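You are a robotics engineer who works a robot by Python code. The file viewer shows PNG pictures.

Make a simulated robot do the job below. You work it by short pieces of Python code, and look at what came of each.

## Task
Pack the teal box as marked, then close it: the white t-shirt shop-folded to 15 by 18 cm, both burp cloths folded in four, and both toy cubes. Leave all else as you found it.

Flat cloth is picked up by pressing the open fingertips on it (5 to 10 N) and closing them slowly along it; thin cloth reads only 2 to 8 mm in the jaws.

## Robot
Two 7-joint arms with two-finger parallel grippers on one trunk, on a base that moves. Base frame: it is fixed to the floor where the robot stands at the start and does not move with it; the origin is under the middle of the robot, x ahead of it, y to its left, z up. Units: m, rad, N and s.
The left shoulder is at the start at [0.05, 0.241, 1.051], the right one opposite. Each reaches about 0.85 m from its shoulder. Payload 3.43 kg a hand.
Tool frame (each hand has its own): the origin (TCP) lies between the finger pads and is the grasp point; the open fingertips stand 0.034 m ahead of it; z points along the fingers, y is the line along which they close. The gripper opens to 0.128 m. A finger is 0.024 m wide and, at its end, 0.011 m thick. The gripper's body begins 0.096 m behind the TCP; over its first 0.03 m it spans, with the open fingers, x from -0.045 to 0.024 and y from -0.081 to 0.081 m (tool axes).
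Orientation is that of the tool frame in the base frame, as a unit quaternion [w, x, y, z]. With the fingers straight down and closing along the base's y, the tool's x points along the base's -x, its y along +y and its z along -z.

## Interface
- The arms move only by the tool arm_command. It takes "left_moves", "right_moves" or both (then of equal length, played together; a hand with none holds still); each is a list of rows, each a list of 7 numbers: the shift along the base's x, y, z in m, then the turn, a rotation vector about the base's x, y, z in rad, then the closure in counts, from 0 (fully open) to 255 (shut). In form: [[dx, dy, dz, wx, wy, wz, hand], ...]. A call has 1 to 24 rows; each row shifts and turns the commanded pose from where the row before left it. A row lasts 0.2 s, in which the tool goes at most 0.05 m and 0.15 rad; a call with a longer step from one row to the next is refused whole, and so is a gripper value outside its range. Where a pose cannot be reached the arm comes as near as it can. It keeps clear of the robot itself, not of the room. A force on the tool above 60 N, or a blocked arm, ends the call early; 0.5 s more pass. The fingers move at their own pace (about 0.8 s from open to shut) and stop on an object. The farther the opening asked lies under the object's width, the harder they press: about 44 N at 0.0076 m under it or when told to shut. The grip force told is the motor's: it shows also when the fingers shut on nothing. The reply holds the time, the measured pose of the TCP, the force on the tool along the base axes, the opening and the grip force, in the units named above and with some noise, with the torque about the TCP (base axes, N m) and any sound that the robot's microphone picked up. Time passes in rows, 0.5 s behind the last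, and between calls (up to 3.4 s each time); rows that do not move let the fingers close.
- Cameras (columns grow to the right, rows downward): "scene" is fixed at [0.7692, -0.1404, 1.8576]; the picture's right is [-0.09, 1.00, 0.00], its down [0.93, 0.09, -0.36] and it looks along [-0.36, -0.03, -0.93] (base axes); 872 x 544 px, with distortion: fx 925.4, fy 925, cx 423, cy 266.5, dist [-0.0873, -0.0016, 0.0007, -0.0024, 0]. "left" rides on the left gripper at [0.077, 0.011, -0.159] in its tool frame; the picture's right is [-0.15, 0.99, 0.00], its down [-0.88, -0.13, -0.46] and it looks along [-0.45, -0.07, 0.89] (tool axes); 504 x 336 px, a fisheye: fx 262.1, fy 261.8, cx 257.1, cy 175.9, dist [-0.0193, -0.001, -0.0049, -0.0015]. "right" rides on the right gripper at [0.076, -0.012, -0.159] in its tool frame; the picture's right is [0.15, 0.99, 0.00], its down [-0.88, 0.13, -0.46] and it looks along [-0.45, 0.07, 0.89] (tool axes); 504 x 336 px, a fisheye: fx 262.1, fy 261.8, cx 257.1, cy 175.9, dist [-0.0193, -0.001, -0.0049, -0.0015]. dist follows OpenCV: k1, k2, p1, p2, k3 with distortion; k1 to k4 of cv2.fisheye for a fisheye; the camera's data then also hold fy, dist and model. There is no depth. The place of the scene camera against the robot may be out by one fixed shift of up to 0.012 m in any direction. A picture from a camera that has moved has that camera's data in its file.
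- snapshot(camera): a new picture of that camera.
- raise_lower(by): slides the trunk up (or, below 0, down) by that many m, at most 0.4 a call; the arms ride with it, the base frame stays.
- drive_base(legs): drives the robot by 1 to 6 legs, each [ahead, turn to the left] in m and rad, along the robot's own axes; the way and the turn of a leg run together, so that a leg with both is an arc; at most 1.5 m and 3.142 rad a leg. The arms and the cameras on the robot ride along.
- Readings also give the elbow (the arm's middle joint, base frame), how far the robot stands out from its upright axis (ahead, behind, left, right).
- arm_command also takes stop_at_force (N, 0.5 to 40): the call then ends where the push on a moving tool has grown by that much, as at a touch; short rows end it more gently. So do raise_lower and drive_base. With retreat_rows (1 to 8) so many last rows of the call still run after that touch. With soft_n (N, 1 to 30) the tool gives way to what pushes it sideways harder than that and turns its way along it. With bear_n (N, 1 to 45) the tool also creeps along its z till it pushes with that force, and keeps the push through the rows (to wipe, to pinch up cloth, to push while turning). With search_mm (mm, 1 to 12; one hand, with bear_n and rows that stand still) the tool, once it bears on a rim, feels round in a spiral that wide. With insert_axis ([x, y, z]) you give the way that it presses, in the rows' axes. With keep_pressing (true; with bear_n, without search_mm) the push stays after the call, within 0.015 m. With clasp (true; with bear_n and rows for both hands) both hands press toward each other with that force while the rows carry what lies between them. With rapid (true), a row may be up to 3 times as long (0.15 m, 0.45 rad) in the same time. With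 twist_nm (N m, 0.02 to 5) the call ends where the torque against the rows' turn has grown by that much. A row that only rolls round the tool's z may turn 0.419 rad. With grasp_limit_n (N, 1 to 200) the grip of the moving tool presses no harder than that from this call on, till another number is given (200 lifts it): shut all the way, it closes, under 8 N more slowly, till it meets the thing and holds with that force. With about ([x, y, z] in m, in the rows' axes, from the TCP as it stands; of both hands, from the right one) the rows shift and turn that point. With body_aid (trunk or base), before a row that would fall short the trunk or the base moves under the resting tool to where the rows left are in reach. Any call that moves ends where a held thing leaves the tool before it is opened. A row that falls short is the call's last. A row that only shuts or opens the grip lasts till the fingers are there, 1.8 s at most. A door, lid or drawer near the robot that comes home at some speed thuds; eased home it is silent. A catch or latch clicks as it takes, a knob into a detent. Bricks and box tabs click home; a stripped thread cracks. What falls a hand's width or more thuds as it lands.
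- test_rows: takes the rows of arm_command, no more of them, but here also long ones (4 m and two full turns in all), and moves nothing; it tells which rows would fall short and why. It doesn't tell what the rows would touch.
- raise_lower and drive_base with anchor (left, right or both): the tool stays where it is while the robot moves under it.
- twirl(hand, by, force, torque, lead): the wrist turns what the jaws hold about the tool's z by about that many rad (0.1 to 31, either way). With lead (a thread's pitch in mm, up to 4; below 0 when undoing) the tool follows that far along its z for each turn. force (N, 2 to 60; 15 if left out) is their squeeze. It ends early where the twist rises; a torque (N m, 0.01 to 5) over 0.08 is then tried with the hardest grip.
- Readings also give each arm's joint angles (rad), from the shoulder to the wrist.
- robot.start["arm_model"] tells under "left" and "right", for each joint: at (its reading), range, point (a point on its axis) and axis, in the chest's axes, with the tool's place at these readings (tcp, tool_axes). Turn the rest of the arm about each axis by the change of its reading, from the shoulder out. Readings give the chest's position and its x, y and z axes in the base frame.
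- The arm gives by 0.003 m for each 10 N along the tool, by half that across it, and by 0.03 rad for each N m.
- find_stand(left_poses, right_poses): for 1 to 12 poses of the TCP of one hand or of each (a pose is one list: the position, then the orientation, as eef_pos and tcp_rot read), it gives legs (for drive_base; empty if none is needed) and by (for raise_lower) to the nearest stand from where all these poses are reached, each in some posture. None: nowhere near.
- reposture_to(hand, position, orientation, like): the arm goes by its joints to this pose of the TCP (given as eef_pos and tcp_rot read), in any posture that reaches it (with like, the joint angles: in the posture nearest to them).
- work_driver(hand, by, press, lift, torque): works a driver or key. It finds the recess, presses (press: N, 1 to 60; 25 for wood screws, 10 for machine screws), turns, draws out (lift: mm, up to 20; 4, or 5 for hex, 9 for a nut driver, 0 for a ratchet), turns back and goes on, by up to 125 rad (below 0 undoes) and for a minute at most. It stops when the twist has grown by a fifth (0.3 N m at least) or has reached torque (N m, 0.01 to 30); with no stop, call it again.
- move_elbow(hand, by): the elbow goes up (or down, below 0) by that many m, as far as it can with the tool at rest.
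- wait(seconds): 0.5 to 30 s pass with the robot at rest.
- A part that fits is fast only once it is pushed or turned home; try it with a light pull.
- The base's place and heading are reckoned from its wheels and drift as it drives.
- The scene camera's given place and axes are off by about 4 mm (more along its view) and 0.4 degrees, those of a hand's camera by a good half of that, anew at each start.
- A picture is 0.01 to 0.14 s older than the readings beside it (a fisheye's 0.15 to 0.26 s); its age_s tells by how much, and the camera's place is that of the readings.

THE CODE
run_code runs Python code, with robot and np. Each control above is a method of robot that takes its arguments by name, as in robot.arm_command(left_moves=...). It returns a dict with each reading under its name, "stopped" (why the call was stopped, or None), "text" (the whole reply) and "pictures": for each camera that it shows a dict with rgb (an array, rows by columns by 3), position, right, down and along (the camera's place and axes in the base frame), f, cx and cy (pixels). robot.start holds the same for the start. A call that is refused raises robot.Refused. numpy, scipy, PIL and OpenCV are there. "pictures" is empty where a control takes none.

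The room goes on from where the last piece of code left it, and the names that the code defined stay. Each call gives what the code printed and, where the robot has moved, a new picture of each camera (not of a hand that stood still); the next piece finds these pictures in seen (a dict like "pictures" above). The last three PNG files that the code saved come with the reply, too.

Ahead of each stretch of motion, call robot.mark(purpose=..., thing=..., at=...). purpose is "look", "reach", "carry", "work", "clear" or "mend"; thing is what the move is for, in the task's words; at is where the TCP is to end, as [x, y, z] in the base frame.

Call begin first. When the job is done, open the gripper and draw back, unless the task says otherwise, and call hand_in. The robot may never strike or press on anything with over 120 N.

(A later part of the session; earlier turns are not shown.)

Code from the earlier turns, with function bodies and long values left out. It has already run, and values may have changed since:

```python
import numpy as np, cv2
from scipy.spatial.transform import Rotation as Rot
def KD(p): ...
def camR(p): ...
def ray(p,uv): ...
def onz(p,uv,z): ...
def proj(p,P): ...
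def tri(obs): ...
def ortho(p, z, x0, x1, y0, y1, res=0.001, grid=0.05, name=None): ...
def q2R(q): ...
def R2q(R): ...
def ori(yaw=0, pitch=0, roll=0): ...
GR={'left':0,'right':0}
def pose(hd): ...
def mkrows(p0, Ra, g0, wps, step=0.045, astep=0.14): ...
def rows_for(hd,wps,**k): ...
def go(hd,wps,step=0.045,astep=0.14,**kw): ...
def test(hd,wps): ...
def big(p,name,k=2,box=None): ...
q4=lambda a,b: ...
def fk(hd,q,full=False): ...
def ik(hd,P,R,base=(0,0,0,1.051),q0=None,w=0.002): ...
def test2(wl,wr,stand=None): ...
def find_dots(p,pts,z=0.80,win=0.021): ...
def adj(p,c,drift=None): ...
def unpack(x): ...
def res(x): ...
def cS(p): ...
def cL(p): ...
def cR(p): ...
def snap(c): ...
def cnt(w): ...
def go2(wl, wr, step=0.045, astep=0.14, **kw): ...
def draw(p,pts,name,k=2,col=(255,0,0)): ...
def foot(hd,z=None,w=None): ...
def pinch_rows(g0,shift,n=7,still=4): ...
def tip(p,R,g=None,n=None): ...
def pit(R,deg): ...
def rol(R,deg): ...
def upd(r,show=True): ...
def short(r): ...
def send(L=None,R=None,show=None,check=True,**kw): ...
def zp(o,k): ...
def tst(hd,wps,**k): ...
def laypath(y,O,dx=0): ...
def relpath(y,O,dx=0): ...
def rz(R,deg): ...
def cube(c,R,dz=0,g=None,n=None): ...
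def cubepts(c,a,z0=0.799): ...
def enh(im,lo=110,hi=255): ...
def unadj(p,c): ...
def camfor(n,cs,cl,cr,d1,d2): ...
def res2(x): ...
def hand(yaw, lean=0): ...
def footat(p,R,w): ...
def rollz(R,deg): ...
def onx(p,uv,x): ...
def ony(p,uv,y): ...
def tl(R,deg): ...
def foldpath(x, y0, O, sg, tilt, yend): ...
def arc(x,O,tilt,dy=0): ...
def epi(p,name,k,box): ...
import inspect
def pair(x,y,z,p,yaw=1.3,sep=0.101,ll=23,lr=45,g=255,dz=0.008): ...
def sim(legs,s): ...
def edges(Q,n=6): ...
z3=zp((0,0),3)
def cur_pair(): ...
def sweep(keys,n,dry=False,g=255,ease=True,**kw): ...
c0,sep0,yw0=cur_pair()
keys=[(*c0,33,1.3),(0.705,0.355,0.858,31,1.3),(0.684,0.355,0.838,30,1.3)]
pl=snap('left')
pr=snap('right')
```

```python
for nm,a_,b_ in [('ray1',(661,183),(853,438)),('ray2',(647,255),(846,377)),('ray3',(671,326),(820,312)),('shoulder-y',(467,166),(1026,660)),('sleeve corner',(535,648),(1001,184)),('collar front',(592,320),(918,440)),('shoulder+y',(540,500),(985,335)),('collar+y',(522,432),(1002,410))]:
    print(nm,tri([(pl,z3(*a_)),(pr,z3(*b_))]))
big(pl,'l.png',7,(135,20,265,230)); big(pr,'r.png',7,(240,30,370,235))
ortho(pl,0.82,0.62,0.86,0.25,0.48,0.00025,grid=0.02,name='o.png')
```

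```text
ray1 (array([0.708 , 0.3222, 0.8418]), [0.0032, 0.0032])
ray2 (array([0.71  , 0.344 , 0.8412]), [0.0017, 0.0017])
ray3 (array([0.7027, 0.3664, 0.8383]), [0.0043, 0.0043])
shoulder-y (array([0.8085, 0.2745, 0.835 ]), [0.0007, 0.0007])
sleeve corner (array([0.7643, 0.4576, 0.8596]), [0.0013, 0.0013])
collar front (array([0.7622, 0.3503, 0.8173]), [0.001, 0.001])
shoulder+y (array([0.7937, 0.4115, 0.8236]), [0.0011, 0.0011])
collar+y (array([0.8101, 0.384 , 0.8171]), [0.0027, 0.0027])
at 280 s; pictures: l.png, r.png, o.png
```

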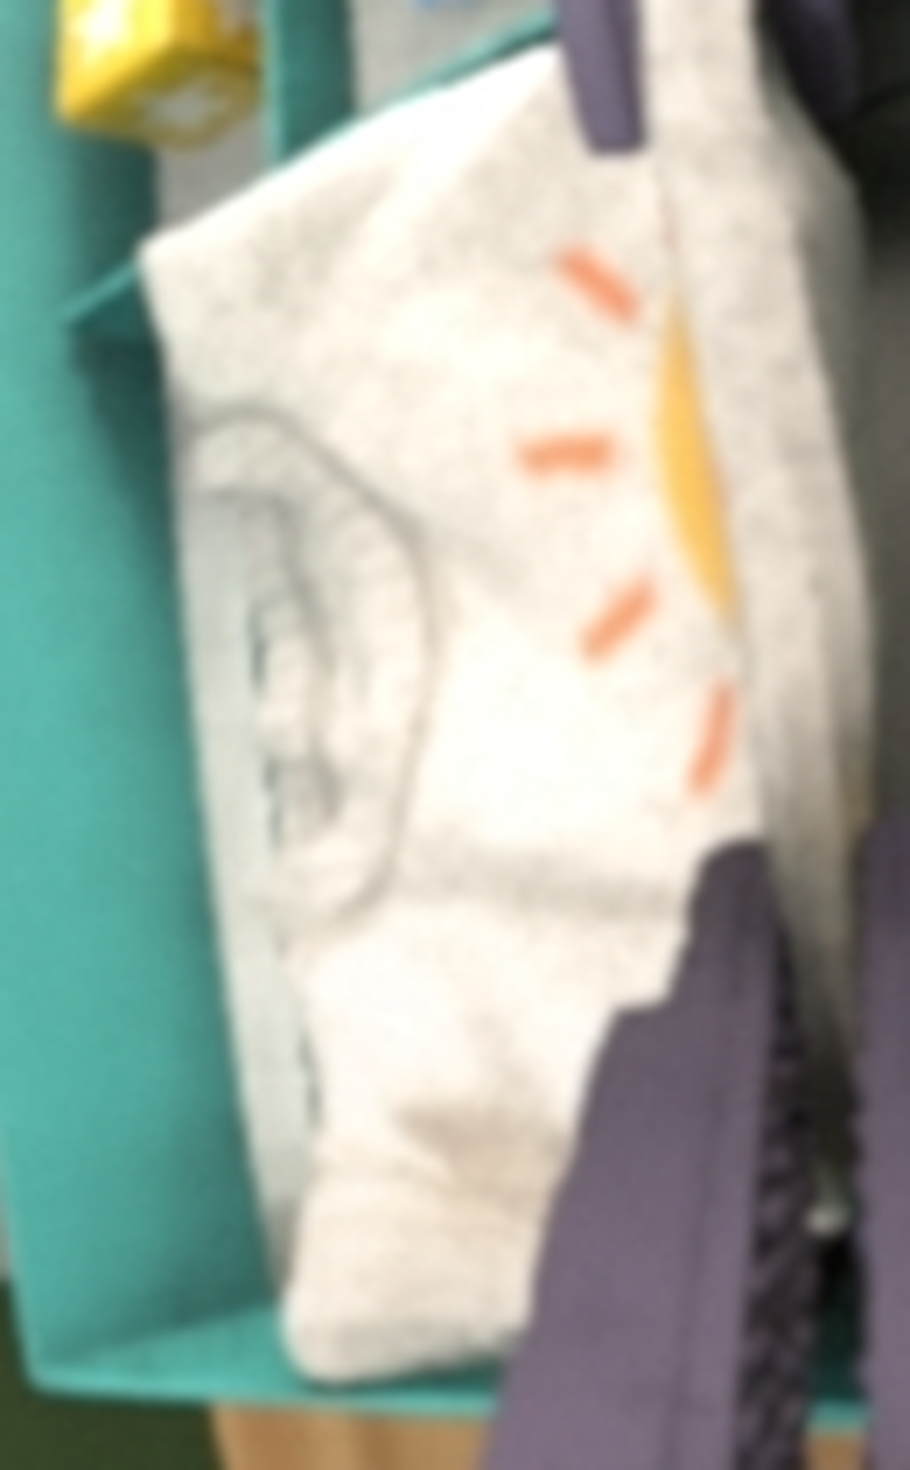

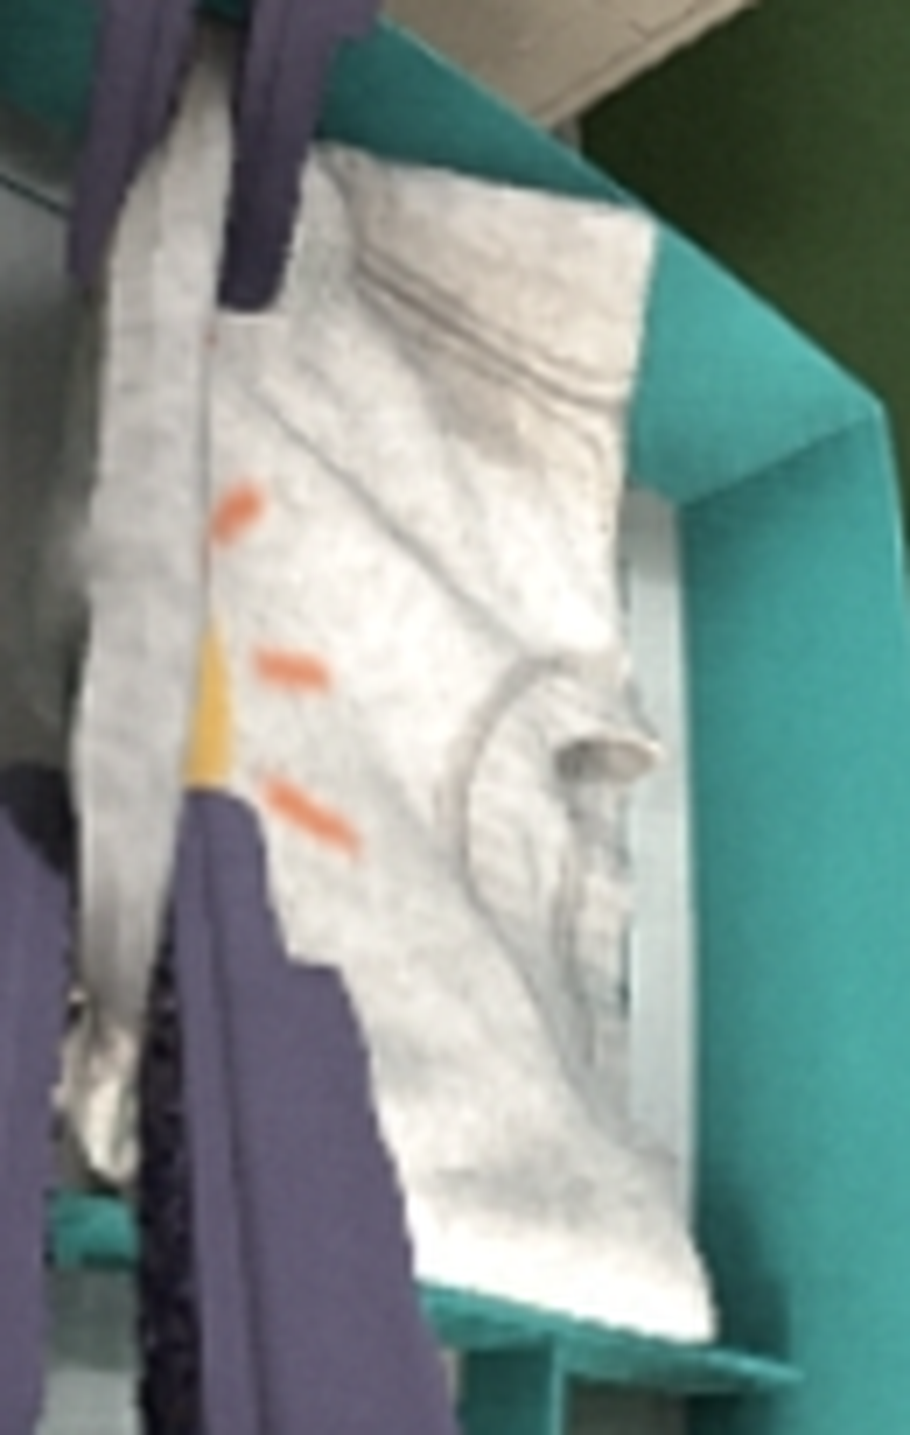

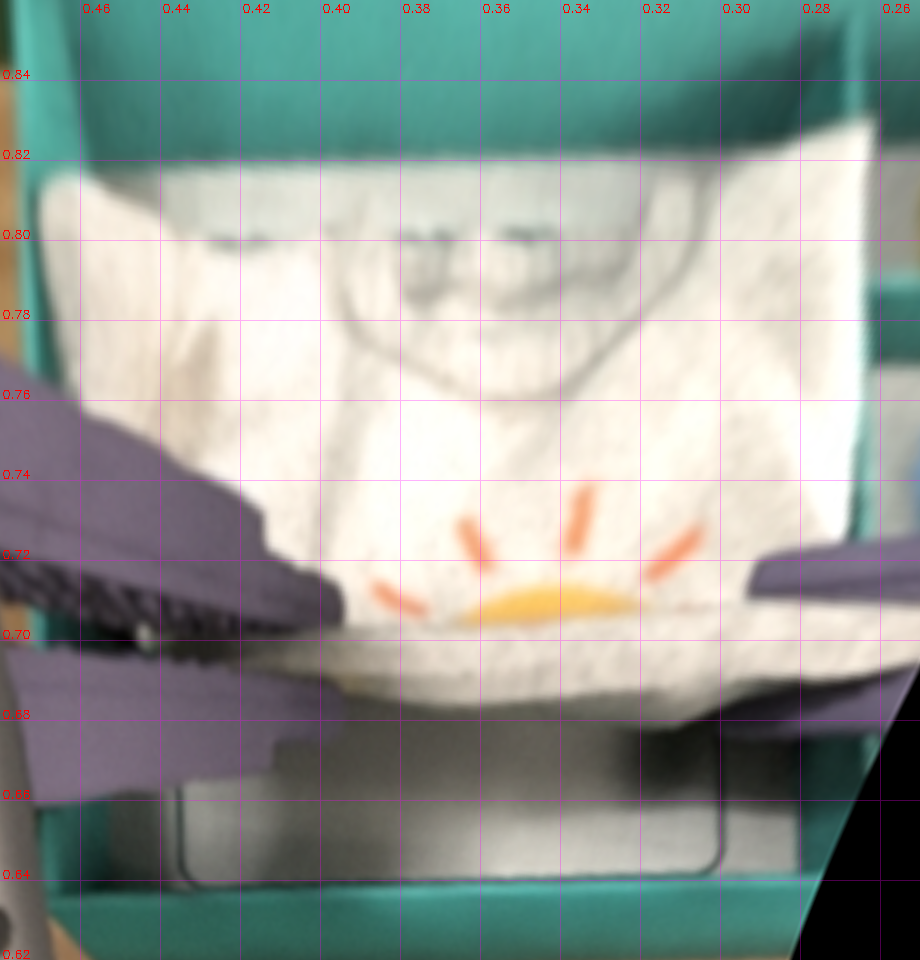

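```python
a,b=pair(0.684,0.361,0.835,30)
def back(w,d,g,dx=0): return (np.array(w[0])-w[1].apply([0,0,d])+[dx,0,0],w[1],g)
HP=Rot.from_euler('z',1.3,degrees=True)*hand(180,28)
g1=cnt(0.022)
wl=[a+(2,),(a[0],a[1],g1,3),back(a,0.03,g1,-0.002)+(3,),back(a,0.075,cnt(0.03),-0.004),tip([0.735,0.402,0.935],HP,cnt(0.066))]
wr=[b+(2,),(b[0],b[1],g1,3),back(b,0.035,g1,-0.002)+(3,),back(b,0.08,cnt(0.03),-0.004),tip([0.64,0.20,0.95],b[1],cnt(0.03))]
print(robot.test_rows(left_moves=rows_for('left',[w[:3] for w in wl]+[tip([0.775,0.404,0.81],HP,100)],step=9,astep=9),right_moves=rows_for('right',[w[:3] for w in wr]+[wr[-1][:3]],step=9,astep=9))['text'])
```

```text
every row is in reach
at 280 s; pictures: scene
```

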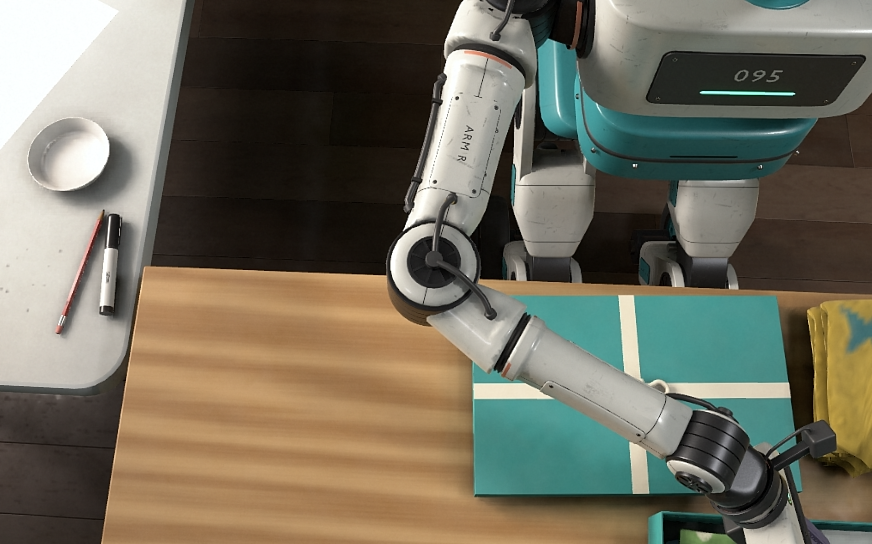

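```python
robot.mark(purpose='clear',thing='white t-shirt',at=[float(v) for v in wl[3][0]])
wl2=[wl[0],(a[0],a[1],g1,1),(a[0],a[1],g1,2)]+wl[2:]
wr2=[wr[0],(b[0],b[1],g1,1),(b[0],b[1],g1,2)]+wr[2:]
r=go2(wl2,wr2,step=0.045,astep=0.148)
pl=snap('left'); pr=snap('right'); ps=snap('scene')
big(pl,'l.png',3); big(pr,'r.png',3)
```

```text
t 289.9 stopped: None
  left [0.719, 0.4016, 0.9653] [-0.003, 0.971, 0.013, 0.239] F [-2.8, 0.6, -1.2] w 0.0657 g 0.0
  right [0.6282, 0.1768, 0.9703] [-0.1, 0.555, 0.706, 0.429] F [2.1, 1.6, -0.9] w 0.0304 g 0.0
at 290 s; pictures: scene, right, left, l.png, r.png
```

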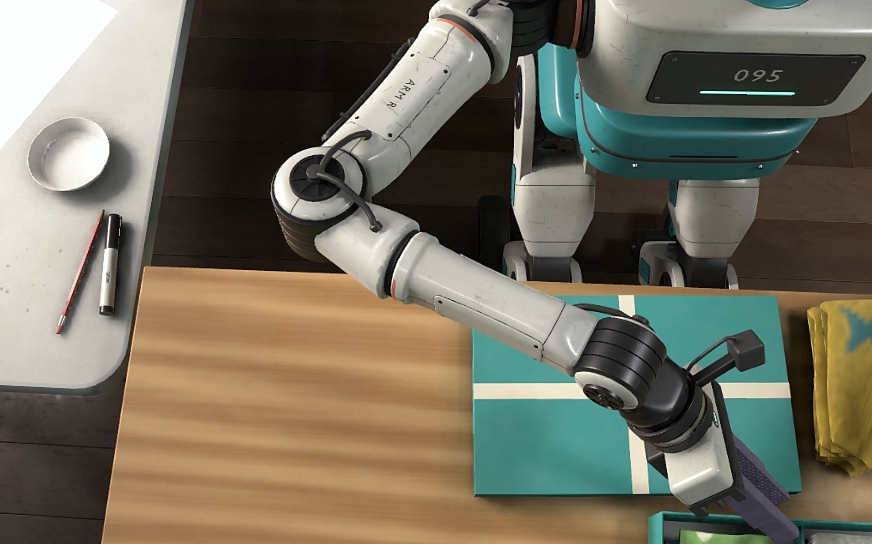

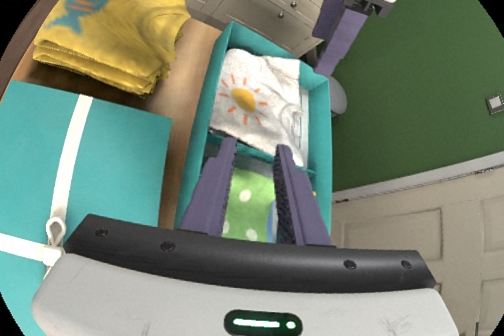

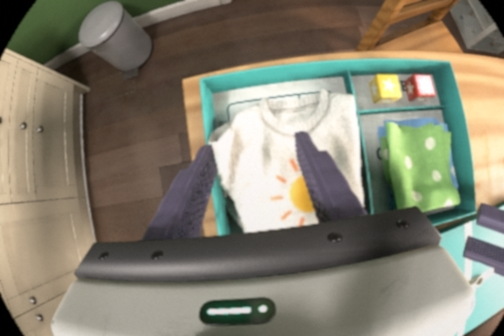

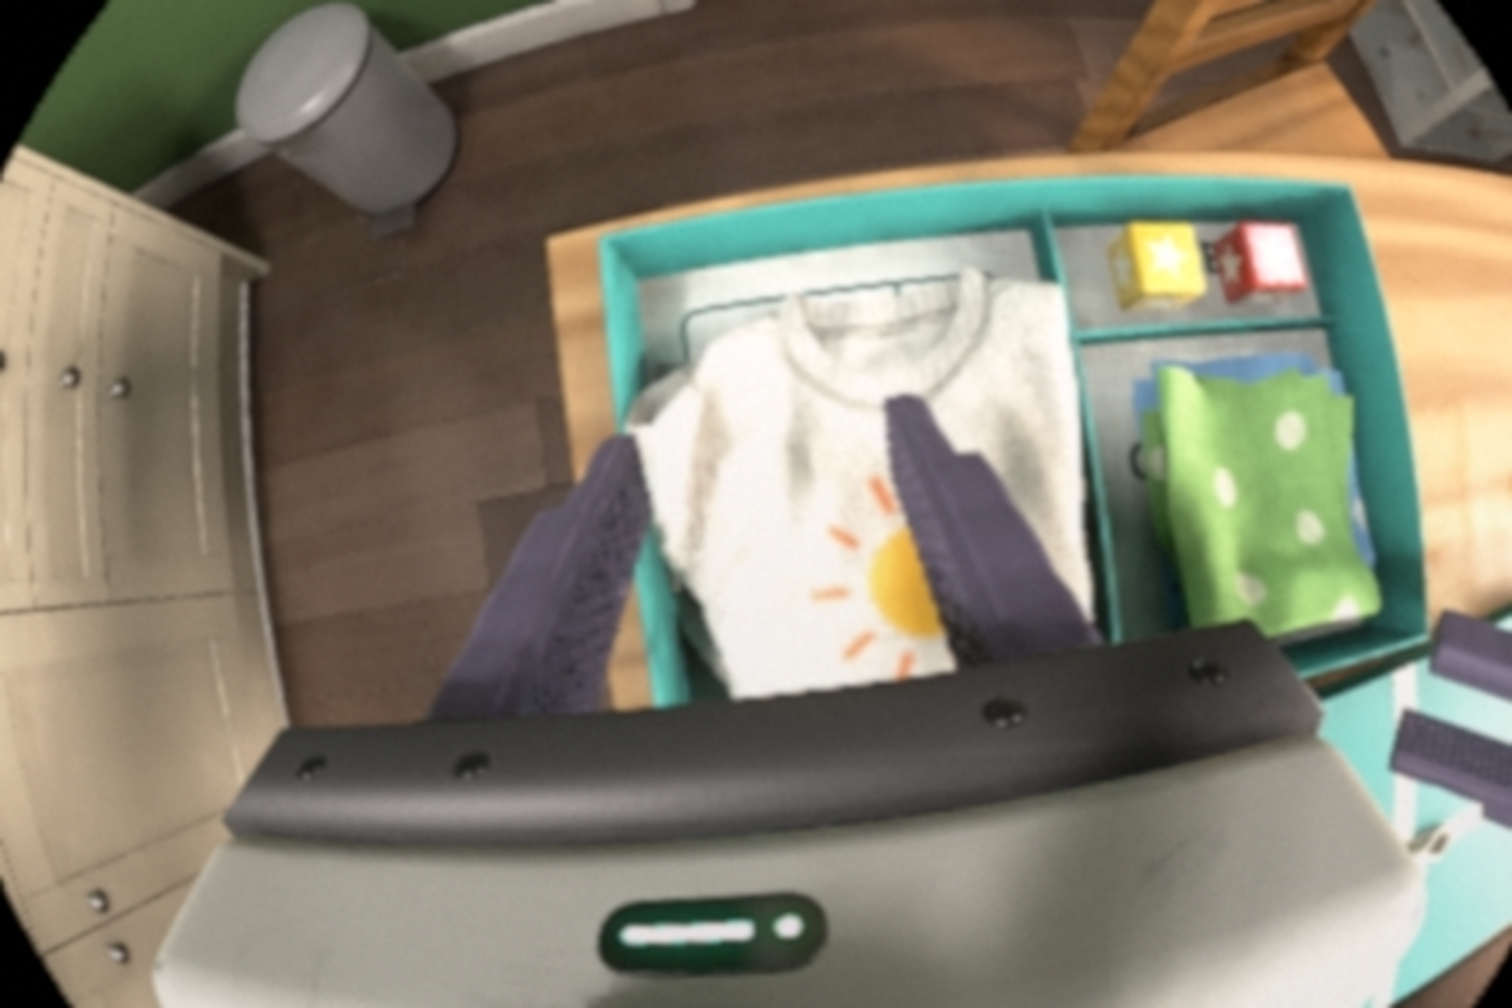

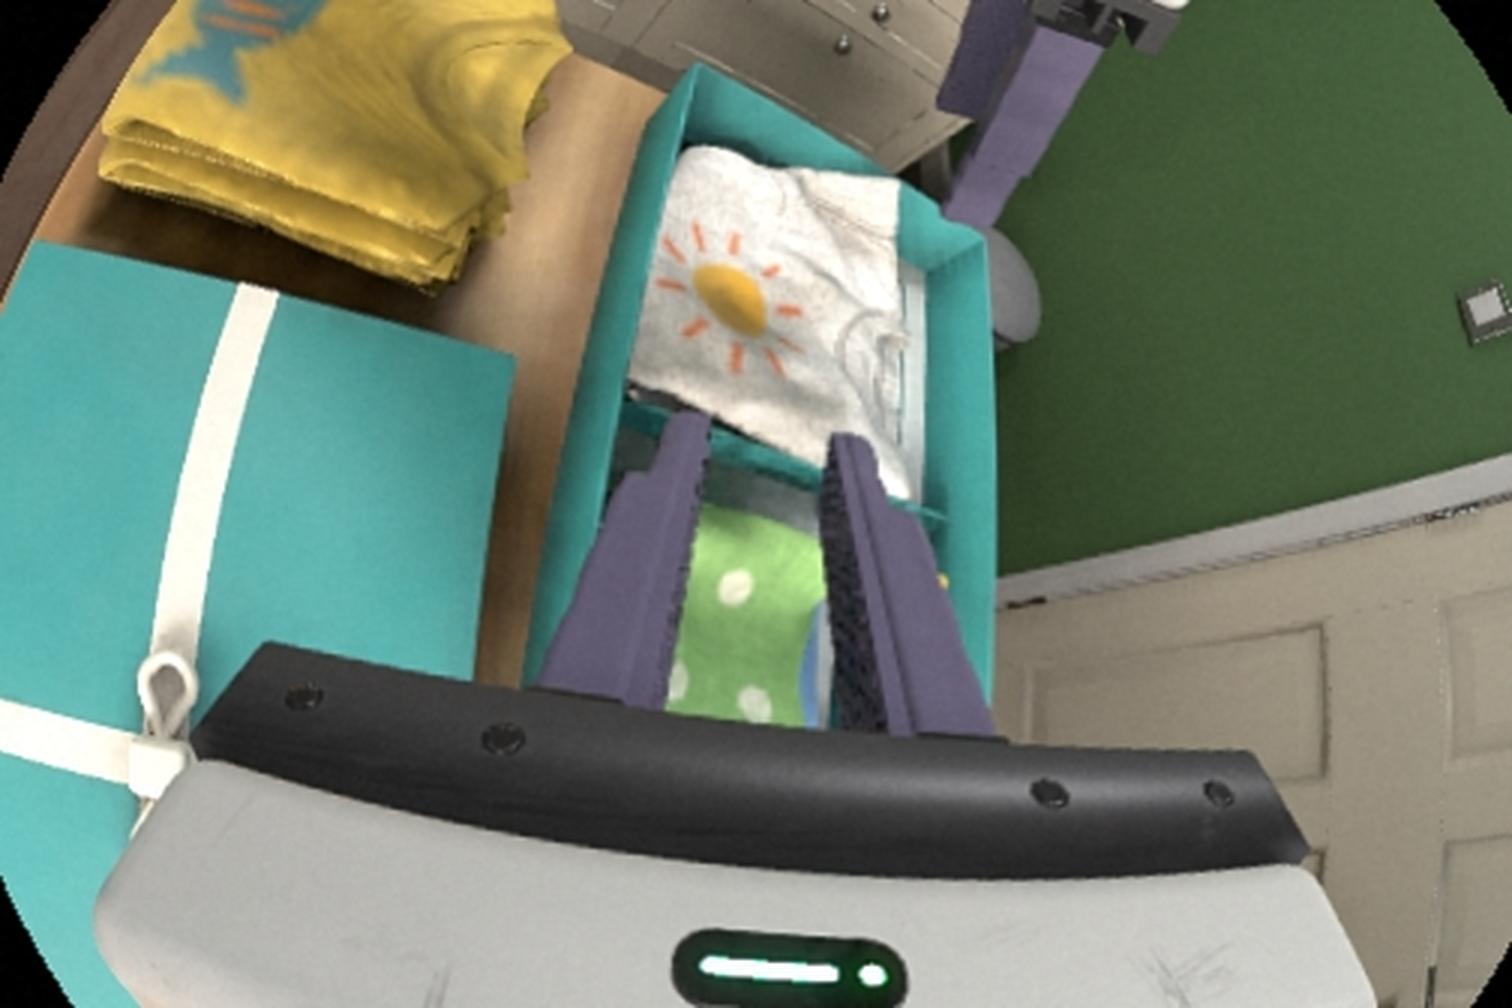

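```python
def sharp(p,lo=90,hi=255):
    q=dict(p); im=p['rgb'].astype(np.float32); b=cv2.GaussianBlur(im,(0,0),1.2); im=im+1.0*(im-b)
    q['rgb']=np.clip((im-lo)/(hi-lo)*255,0,255).astype(np.uint8); return q
ortho(sharp(pl,40,270),0.818,0.62,0.86,0.25,0.48,0.00025,grid=0.02,name='o.png')
big(sharp(pl,20,270),'l.png',10,(190,80,300,240))
big(sharp(pr,60,260),'r.png',10,(200,30,320,175))
for nm,a_,b_ in [('sun',(915,578),(731,298)),('ray far',(880,494),(790,311)),('ray +y',(829,594),(735,243)),('ray far+y',(845,538),(771,270)),('ray near+y',(857,646),(699,236)),('sleeve corner',(628,428),(899,179)),('shoulder-y',(1063,285),(908,498))]:
    print(nm,tri([(pl,z3(*a_)),(pr,z3(*b_))]))
```

```text
sun (array([0.6885, 0.3516, 0.8171]), [0.0005, 0.0005])
ray far (array([0.7254, 0.3626, 0.8164]), [0.0003, 0.0003])
ray +y (array([0.6854, 0.3885, 0.8157]), [0.0005, 0.0005])
ray far+y (array([0.7082, 0.3796, 0.8196]), [0.0007, 0.0007])
ray near+y (array([0.6626, 0.3788, 0.8185]), [0.0003, 0.0003])
sleeve corner (array([0.7582, 0.456 , 0.8633]), [0.0001, 0.0001])
shoulder-y (array([0.8053, 0.2743, 0.8327]), [0.0012, 0.0012])
at 290 s; pictures: o.png, l.png, r.png
```

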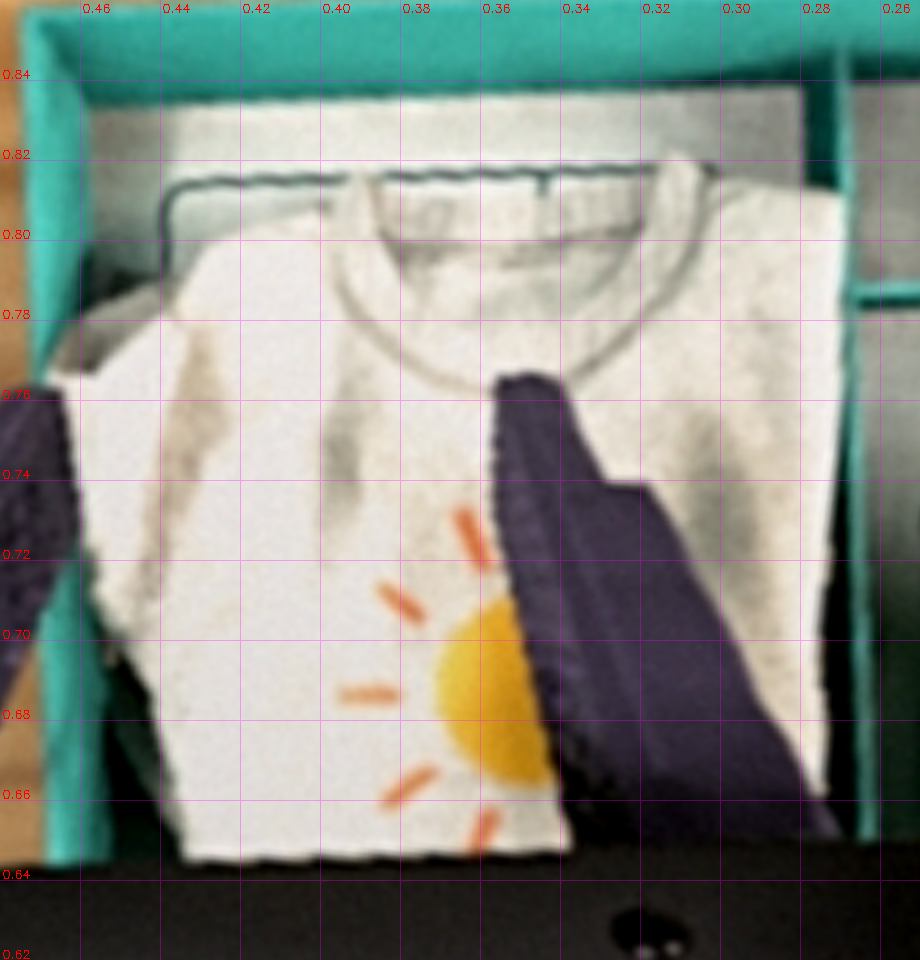

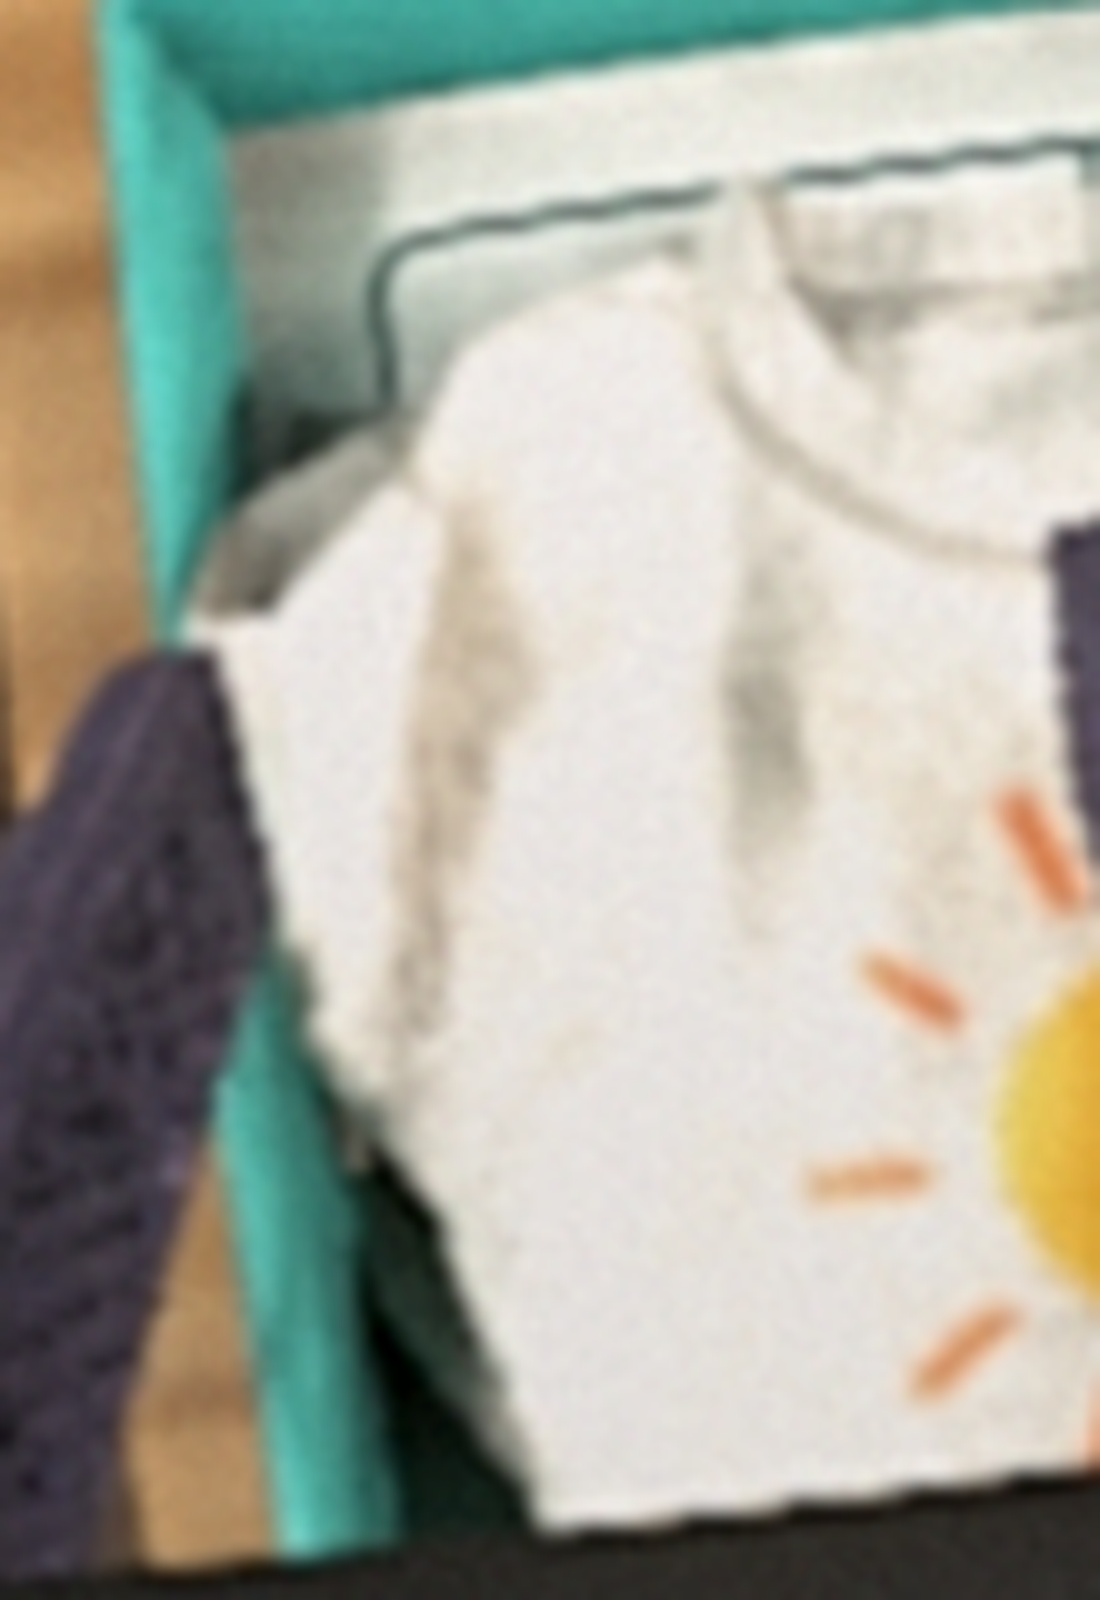

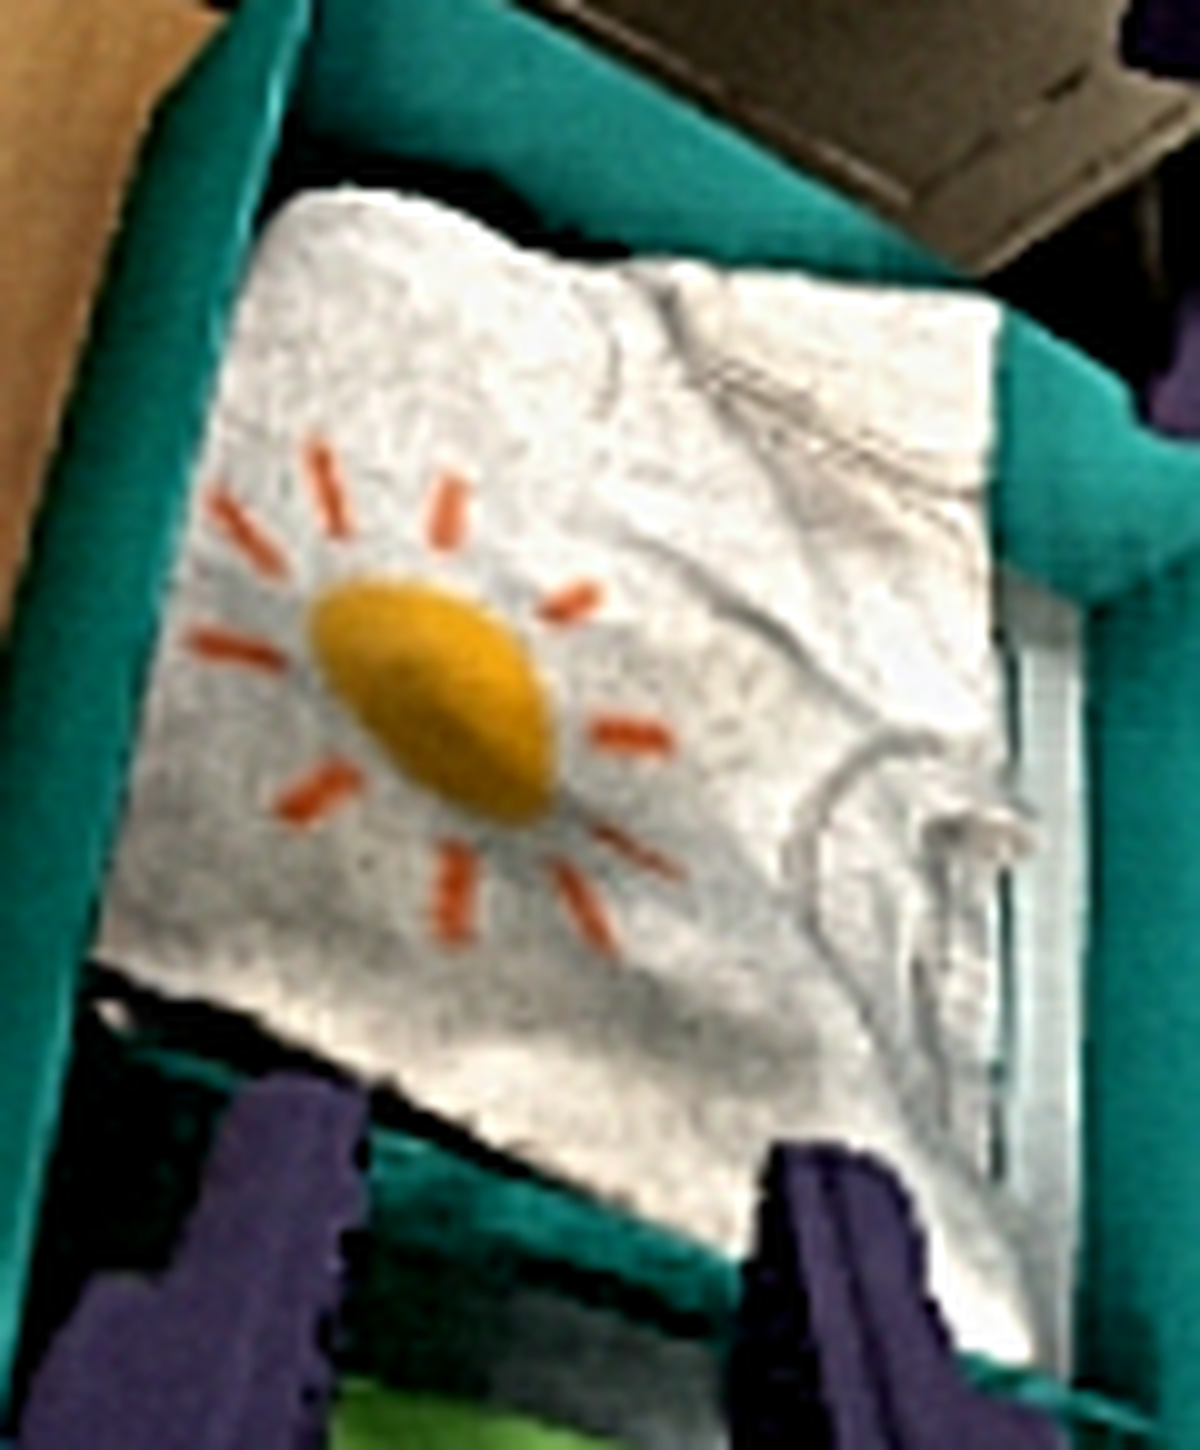

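```python
P,Rl=pose('left')
def ontool(p,uv,xt,hd='left'):
    P,R=pose(hd); o=R.inv().apply(np.array(p['position'])-P); d=R.inv().apply(ray(p,uv)[0]); t=(xt-o[0])/d[0]; return (o+t*d).round(4)
big(sharp(pl,0,200),'l.png',10,(280,120,380,230))
for uv in [(890,400),(920,398),(950,452),(978,455),(1040,560),(1098,640),(1020,640),(935,480)]:
    print(uv,ontool(pl,z3(*uv),0.012))
for uv in [(605,240),(613,400),(648,620),(657,700),(625,400),(665,700)]: print('rim',uv,onz(pl,z3(*uv),0.857).round(4))
print(onz(pl,z3(637,280),0.804),onz(pl,z3(688,690),0.804))
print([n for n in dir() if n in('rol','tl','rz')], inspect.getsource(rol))
```

```text
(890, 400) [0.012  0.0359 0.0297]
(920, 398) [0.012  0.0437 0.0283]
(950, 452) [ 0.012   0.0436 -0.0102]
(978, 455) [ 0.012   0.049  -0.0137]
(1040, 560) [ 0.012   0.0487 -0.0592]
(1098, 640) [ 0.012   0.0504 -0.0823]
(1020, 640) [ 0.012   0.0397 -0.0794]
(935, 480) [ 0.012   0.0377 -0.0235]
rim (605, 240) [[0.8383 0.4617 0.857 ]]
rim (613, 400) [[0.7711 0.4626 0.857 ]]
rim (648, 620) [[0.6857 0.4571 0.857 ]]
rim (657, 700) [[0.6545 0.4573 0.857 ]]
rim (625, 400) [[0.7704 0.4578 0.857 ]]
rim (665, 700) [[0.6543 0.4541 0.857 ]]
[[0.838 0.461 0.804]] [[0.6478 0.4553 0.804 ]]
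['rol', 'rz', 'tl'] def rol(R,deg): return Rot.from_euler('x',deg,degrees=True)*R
at 290 s; pictures: l.png
```

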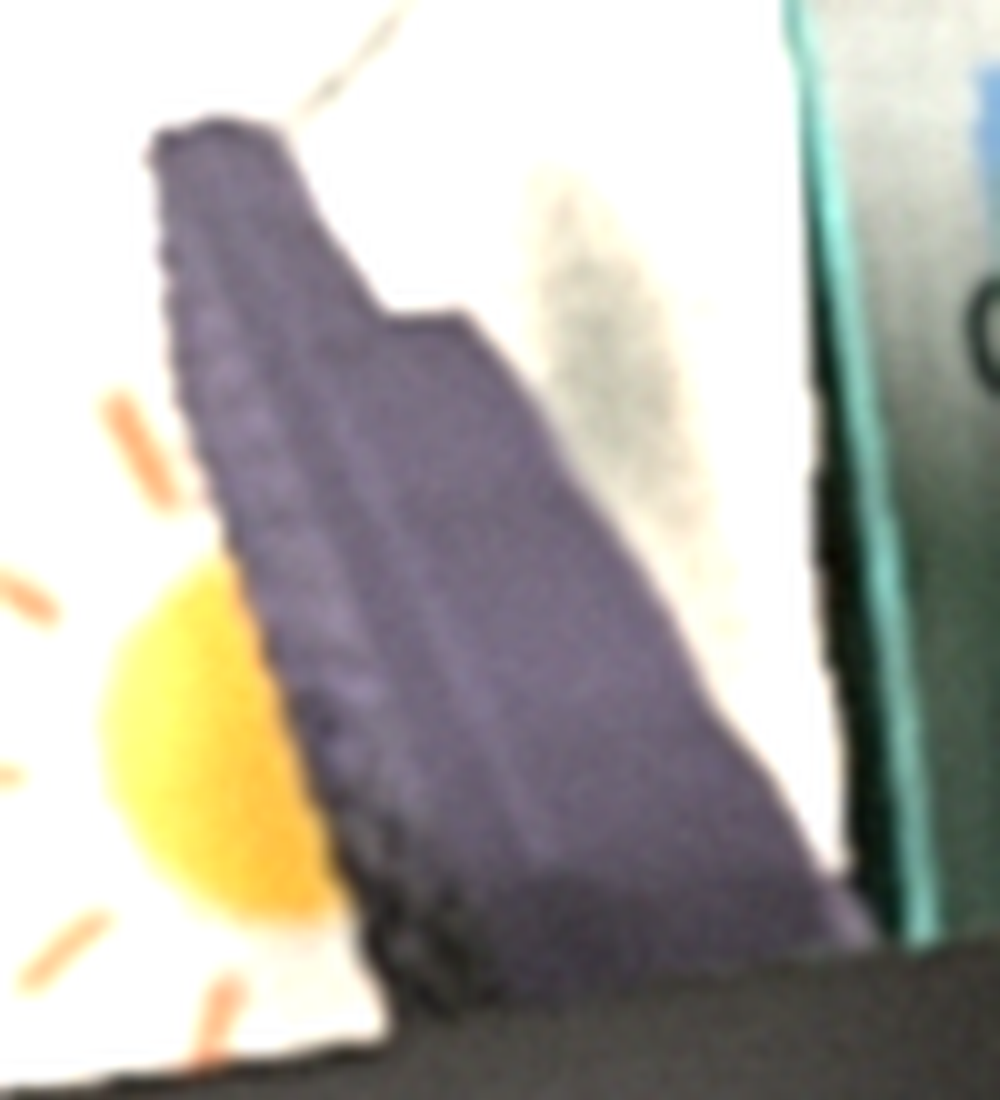

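```python
g0=GR['left']
robot.mark(purpose='mend',thing='white t-shirt',at=[float(v) for v in tip([0.755,0.404,0.815],HP)[0]])
r=go('left',[tip([0.750,0.403,0.865],HP,g0,3),tip([0.754,0.404,0.819],HP,g0,4)])
if not r['stopped']:
    r=send(L=pinch_rows(g0,[0,-0.019,0],n=8,still=5),bear_n=7)
    print(r['text'][:300])
pl=snap('left'); pr=snap('right')
big(pl,'l.png',3); big(sharp(pr,20,260),'r.png',7,(190,0,350,175))
```

```text
t 291.7 stopped: None
  left [0.7379, 0.4042, 0.8491] [-0.003, 0.97, 0.008, 0.244] F [-1.3, -1.8, 0.5] w 0.0657 g 0.1
t 295.1 stopped: None
  left [0.7418, 0.3848, 0.8457] [-0.006, 0.969, 0.009, 0.246] F [-1.3, 2.9, 8.0] w 0.0088 g 43.4
time_s: 295.1
left_eef_pos: [0.7418, 0.3848, 0.8457]
left_tcp_rot: [-0.006, 0.969, 0.009, 0.246]
left_ft_force: [-1.3, 2.9, 8.0]
left_mean force: [-1.51, 3.2, 7.07]
left_torque: [-0.14, -0.04, -0.09]
left_width: 0.0088
left_grip_force: 43.4
left_joint angles: [1.508, 0.487, -1.452, 1.194, -1.96, 1.2
at 295 s; pictures: scene, left, l.png, r.png
```

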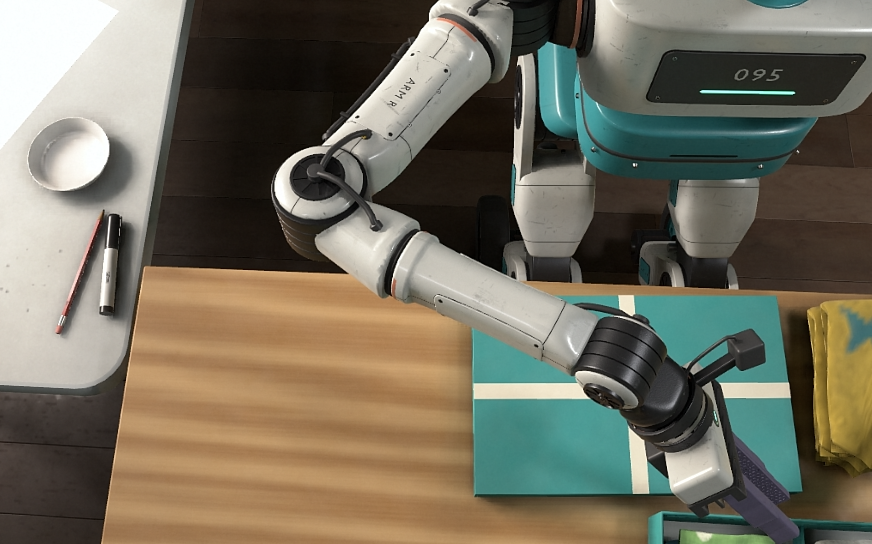

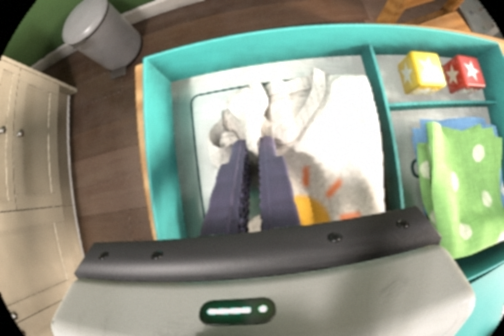

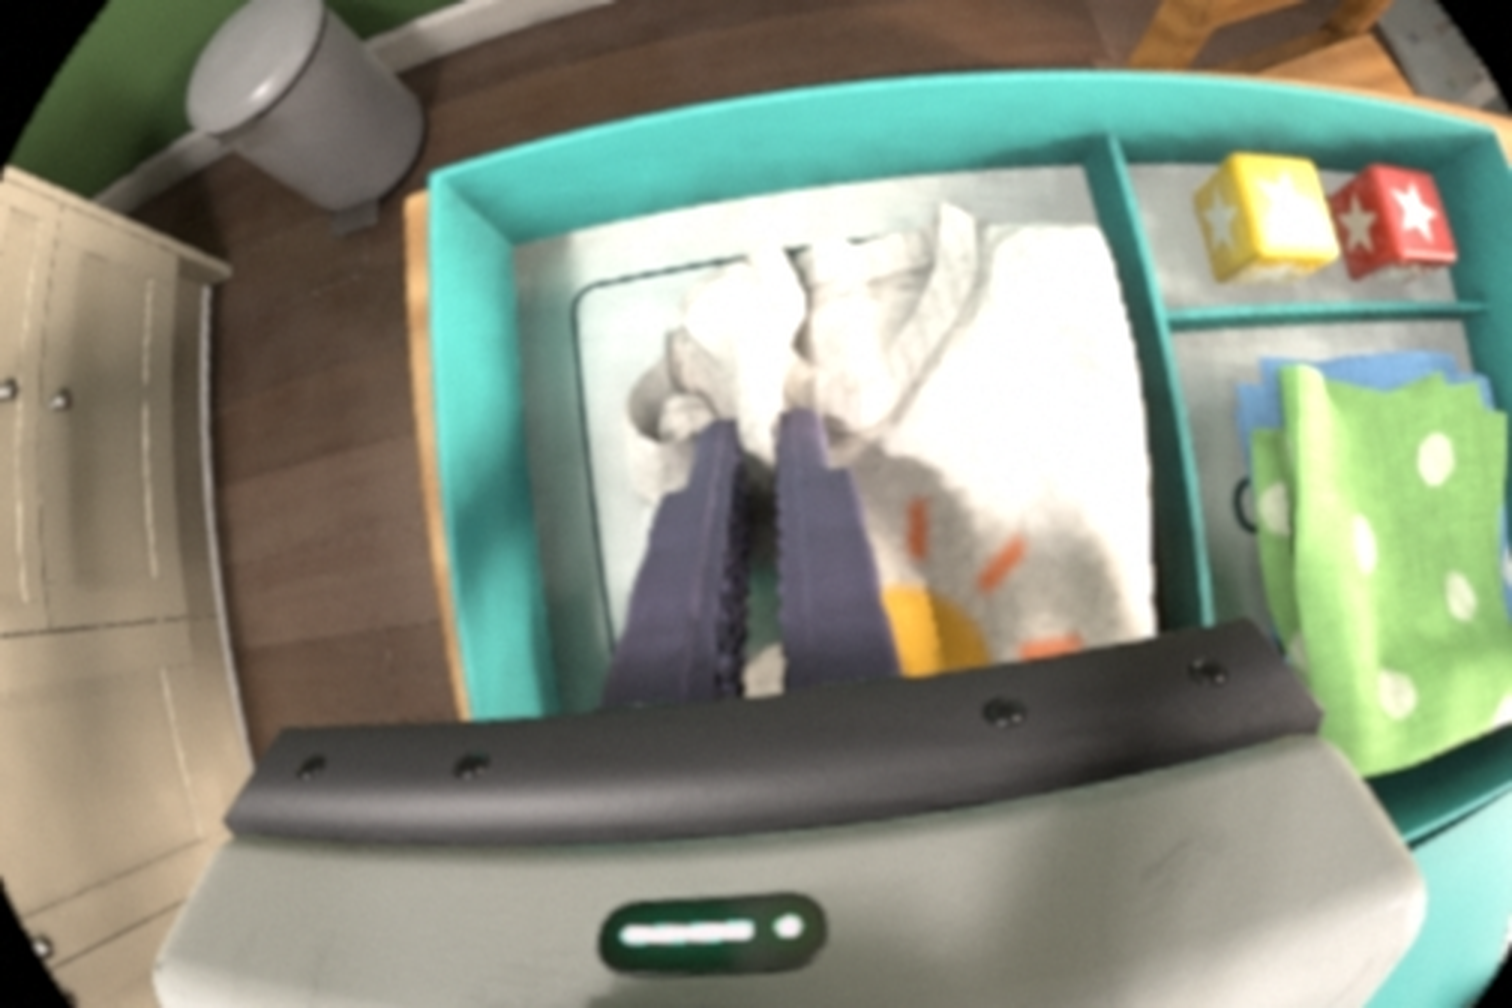

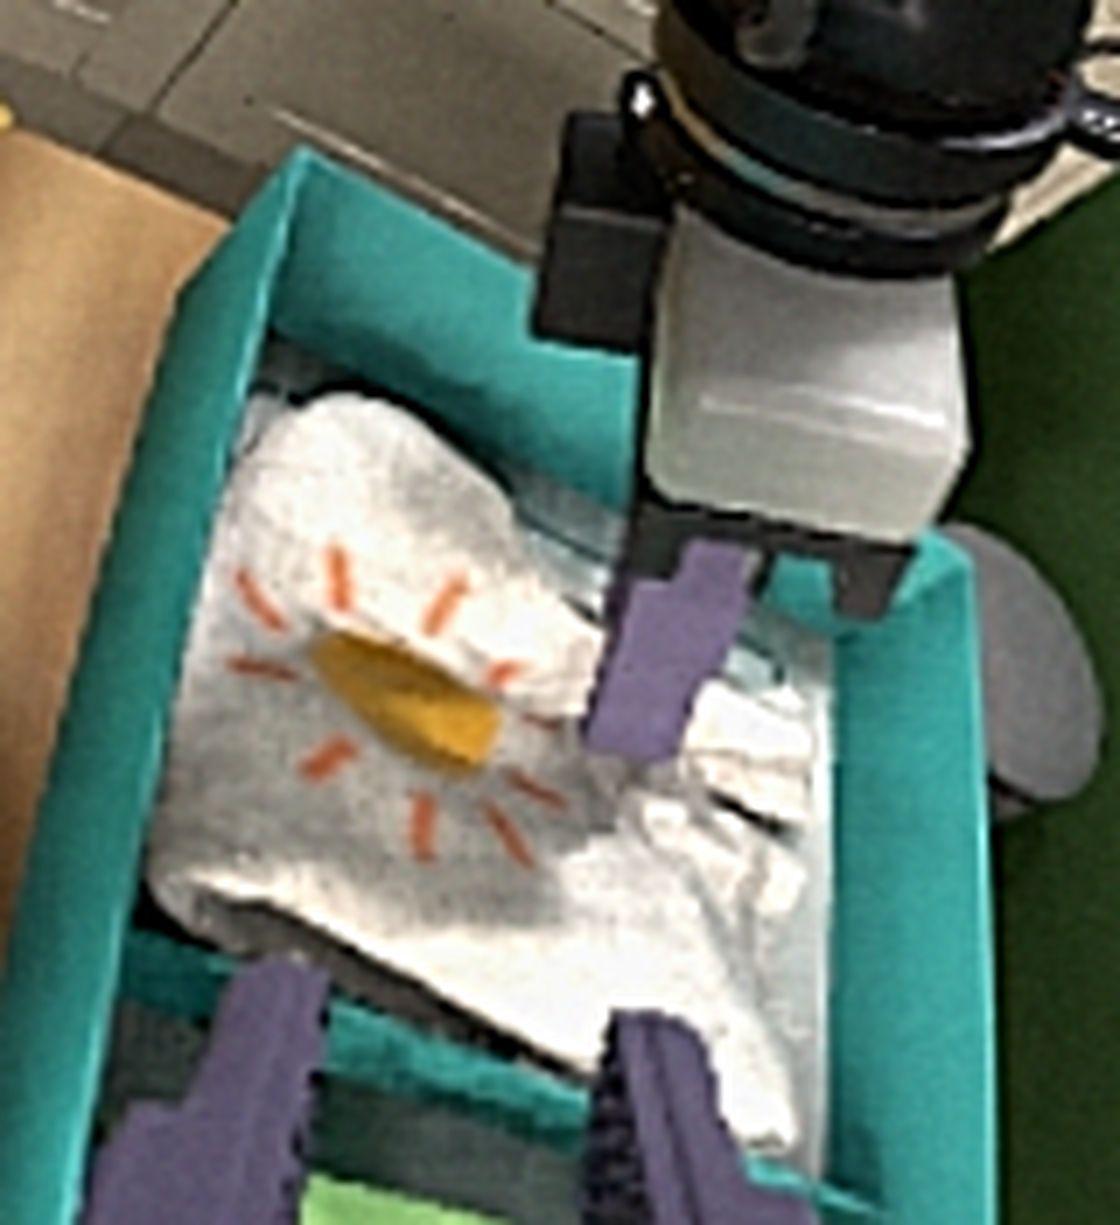

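```python
ortho(sharp(pl,60,275),0.82,0.62,0.86,0.25,0.48,0.00025,grid=0.02,name='o.png')
big(sharp(pl,100,275),'l.png',10,(190,60,330,235))
```

```text
at 295 s; pictures: o.png, l.png
```

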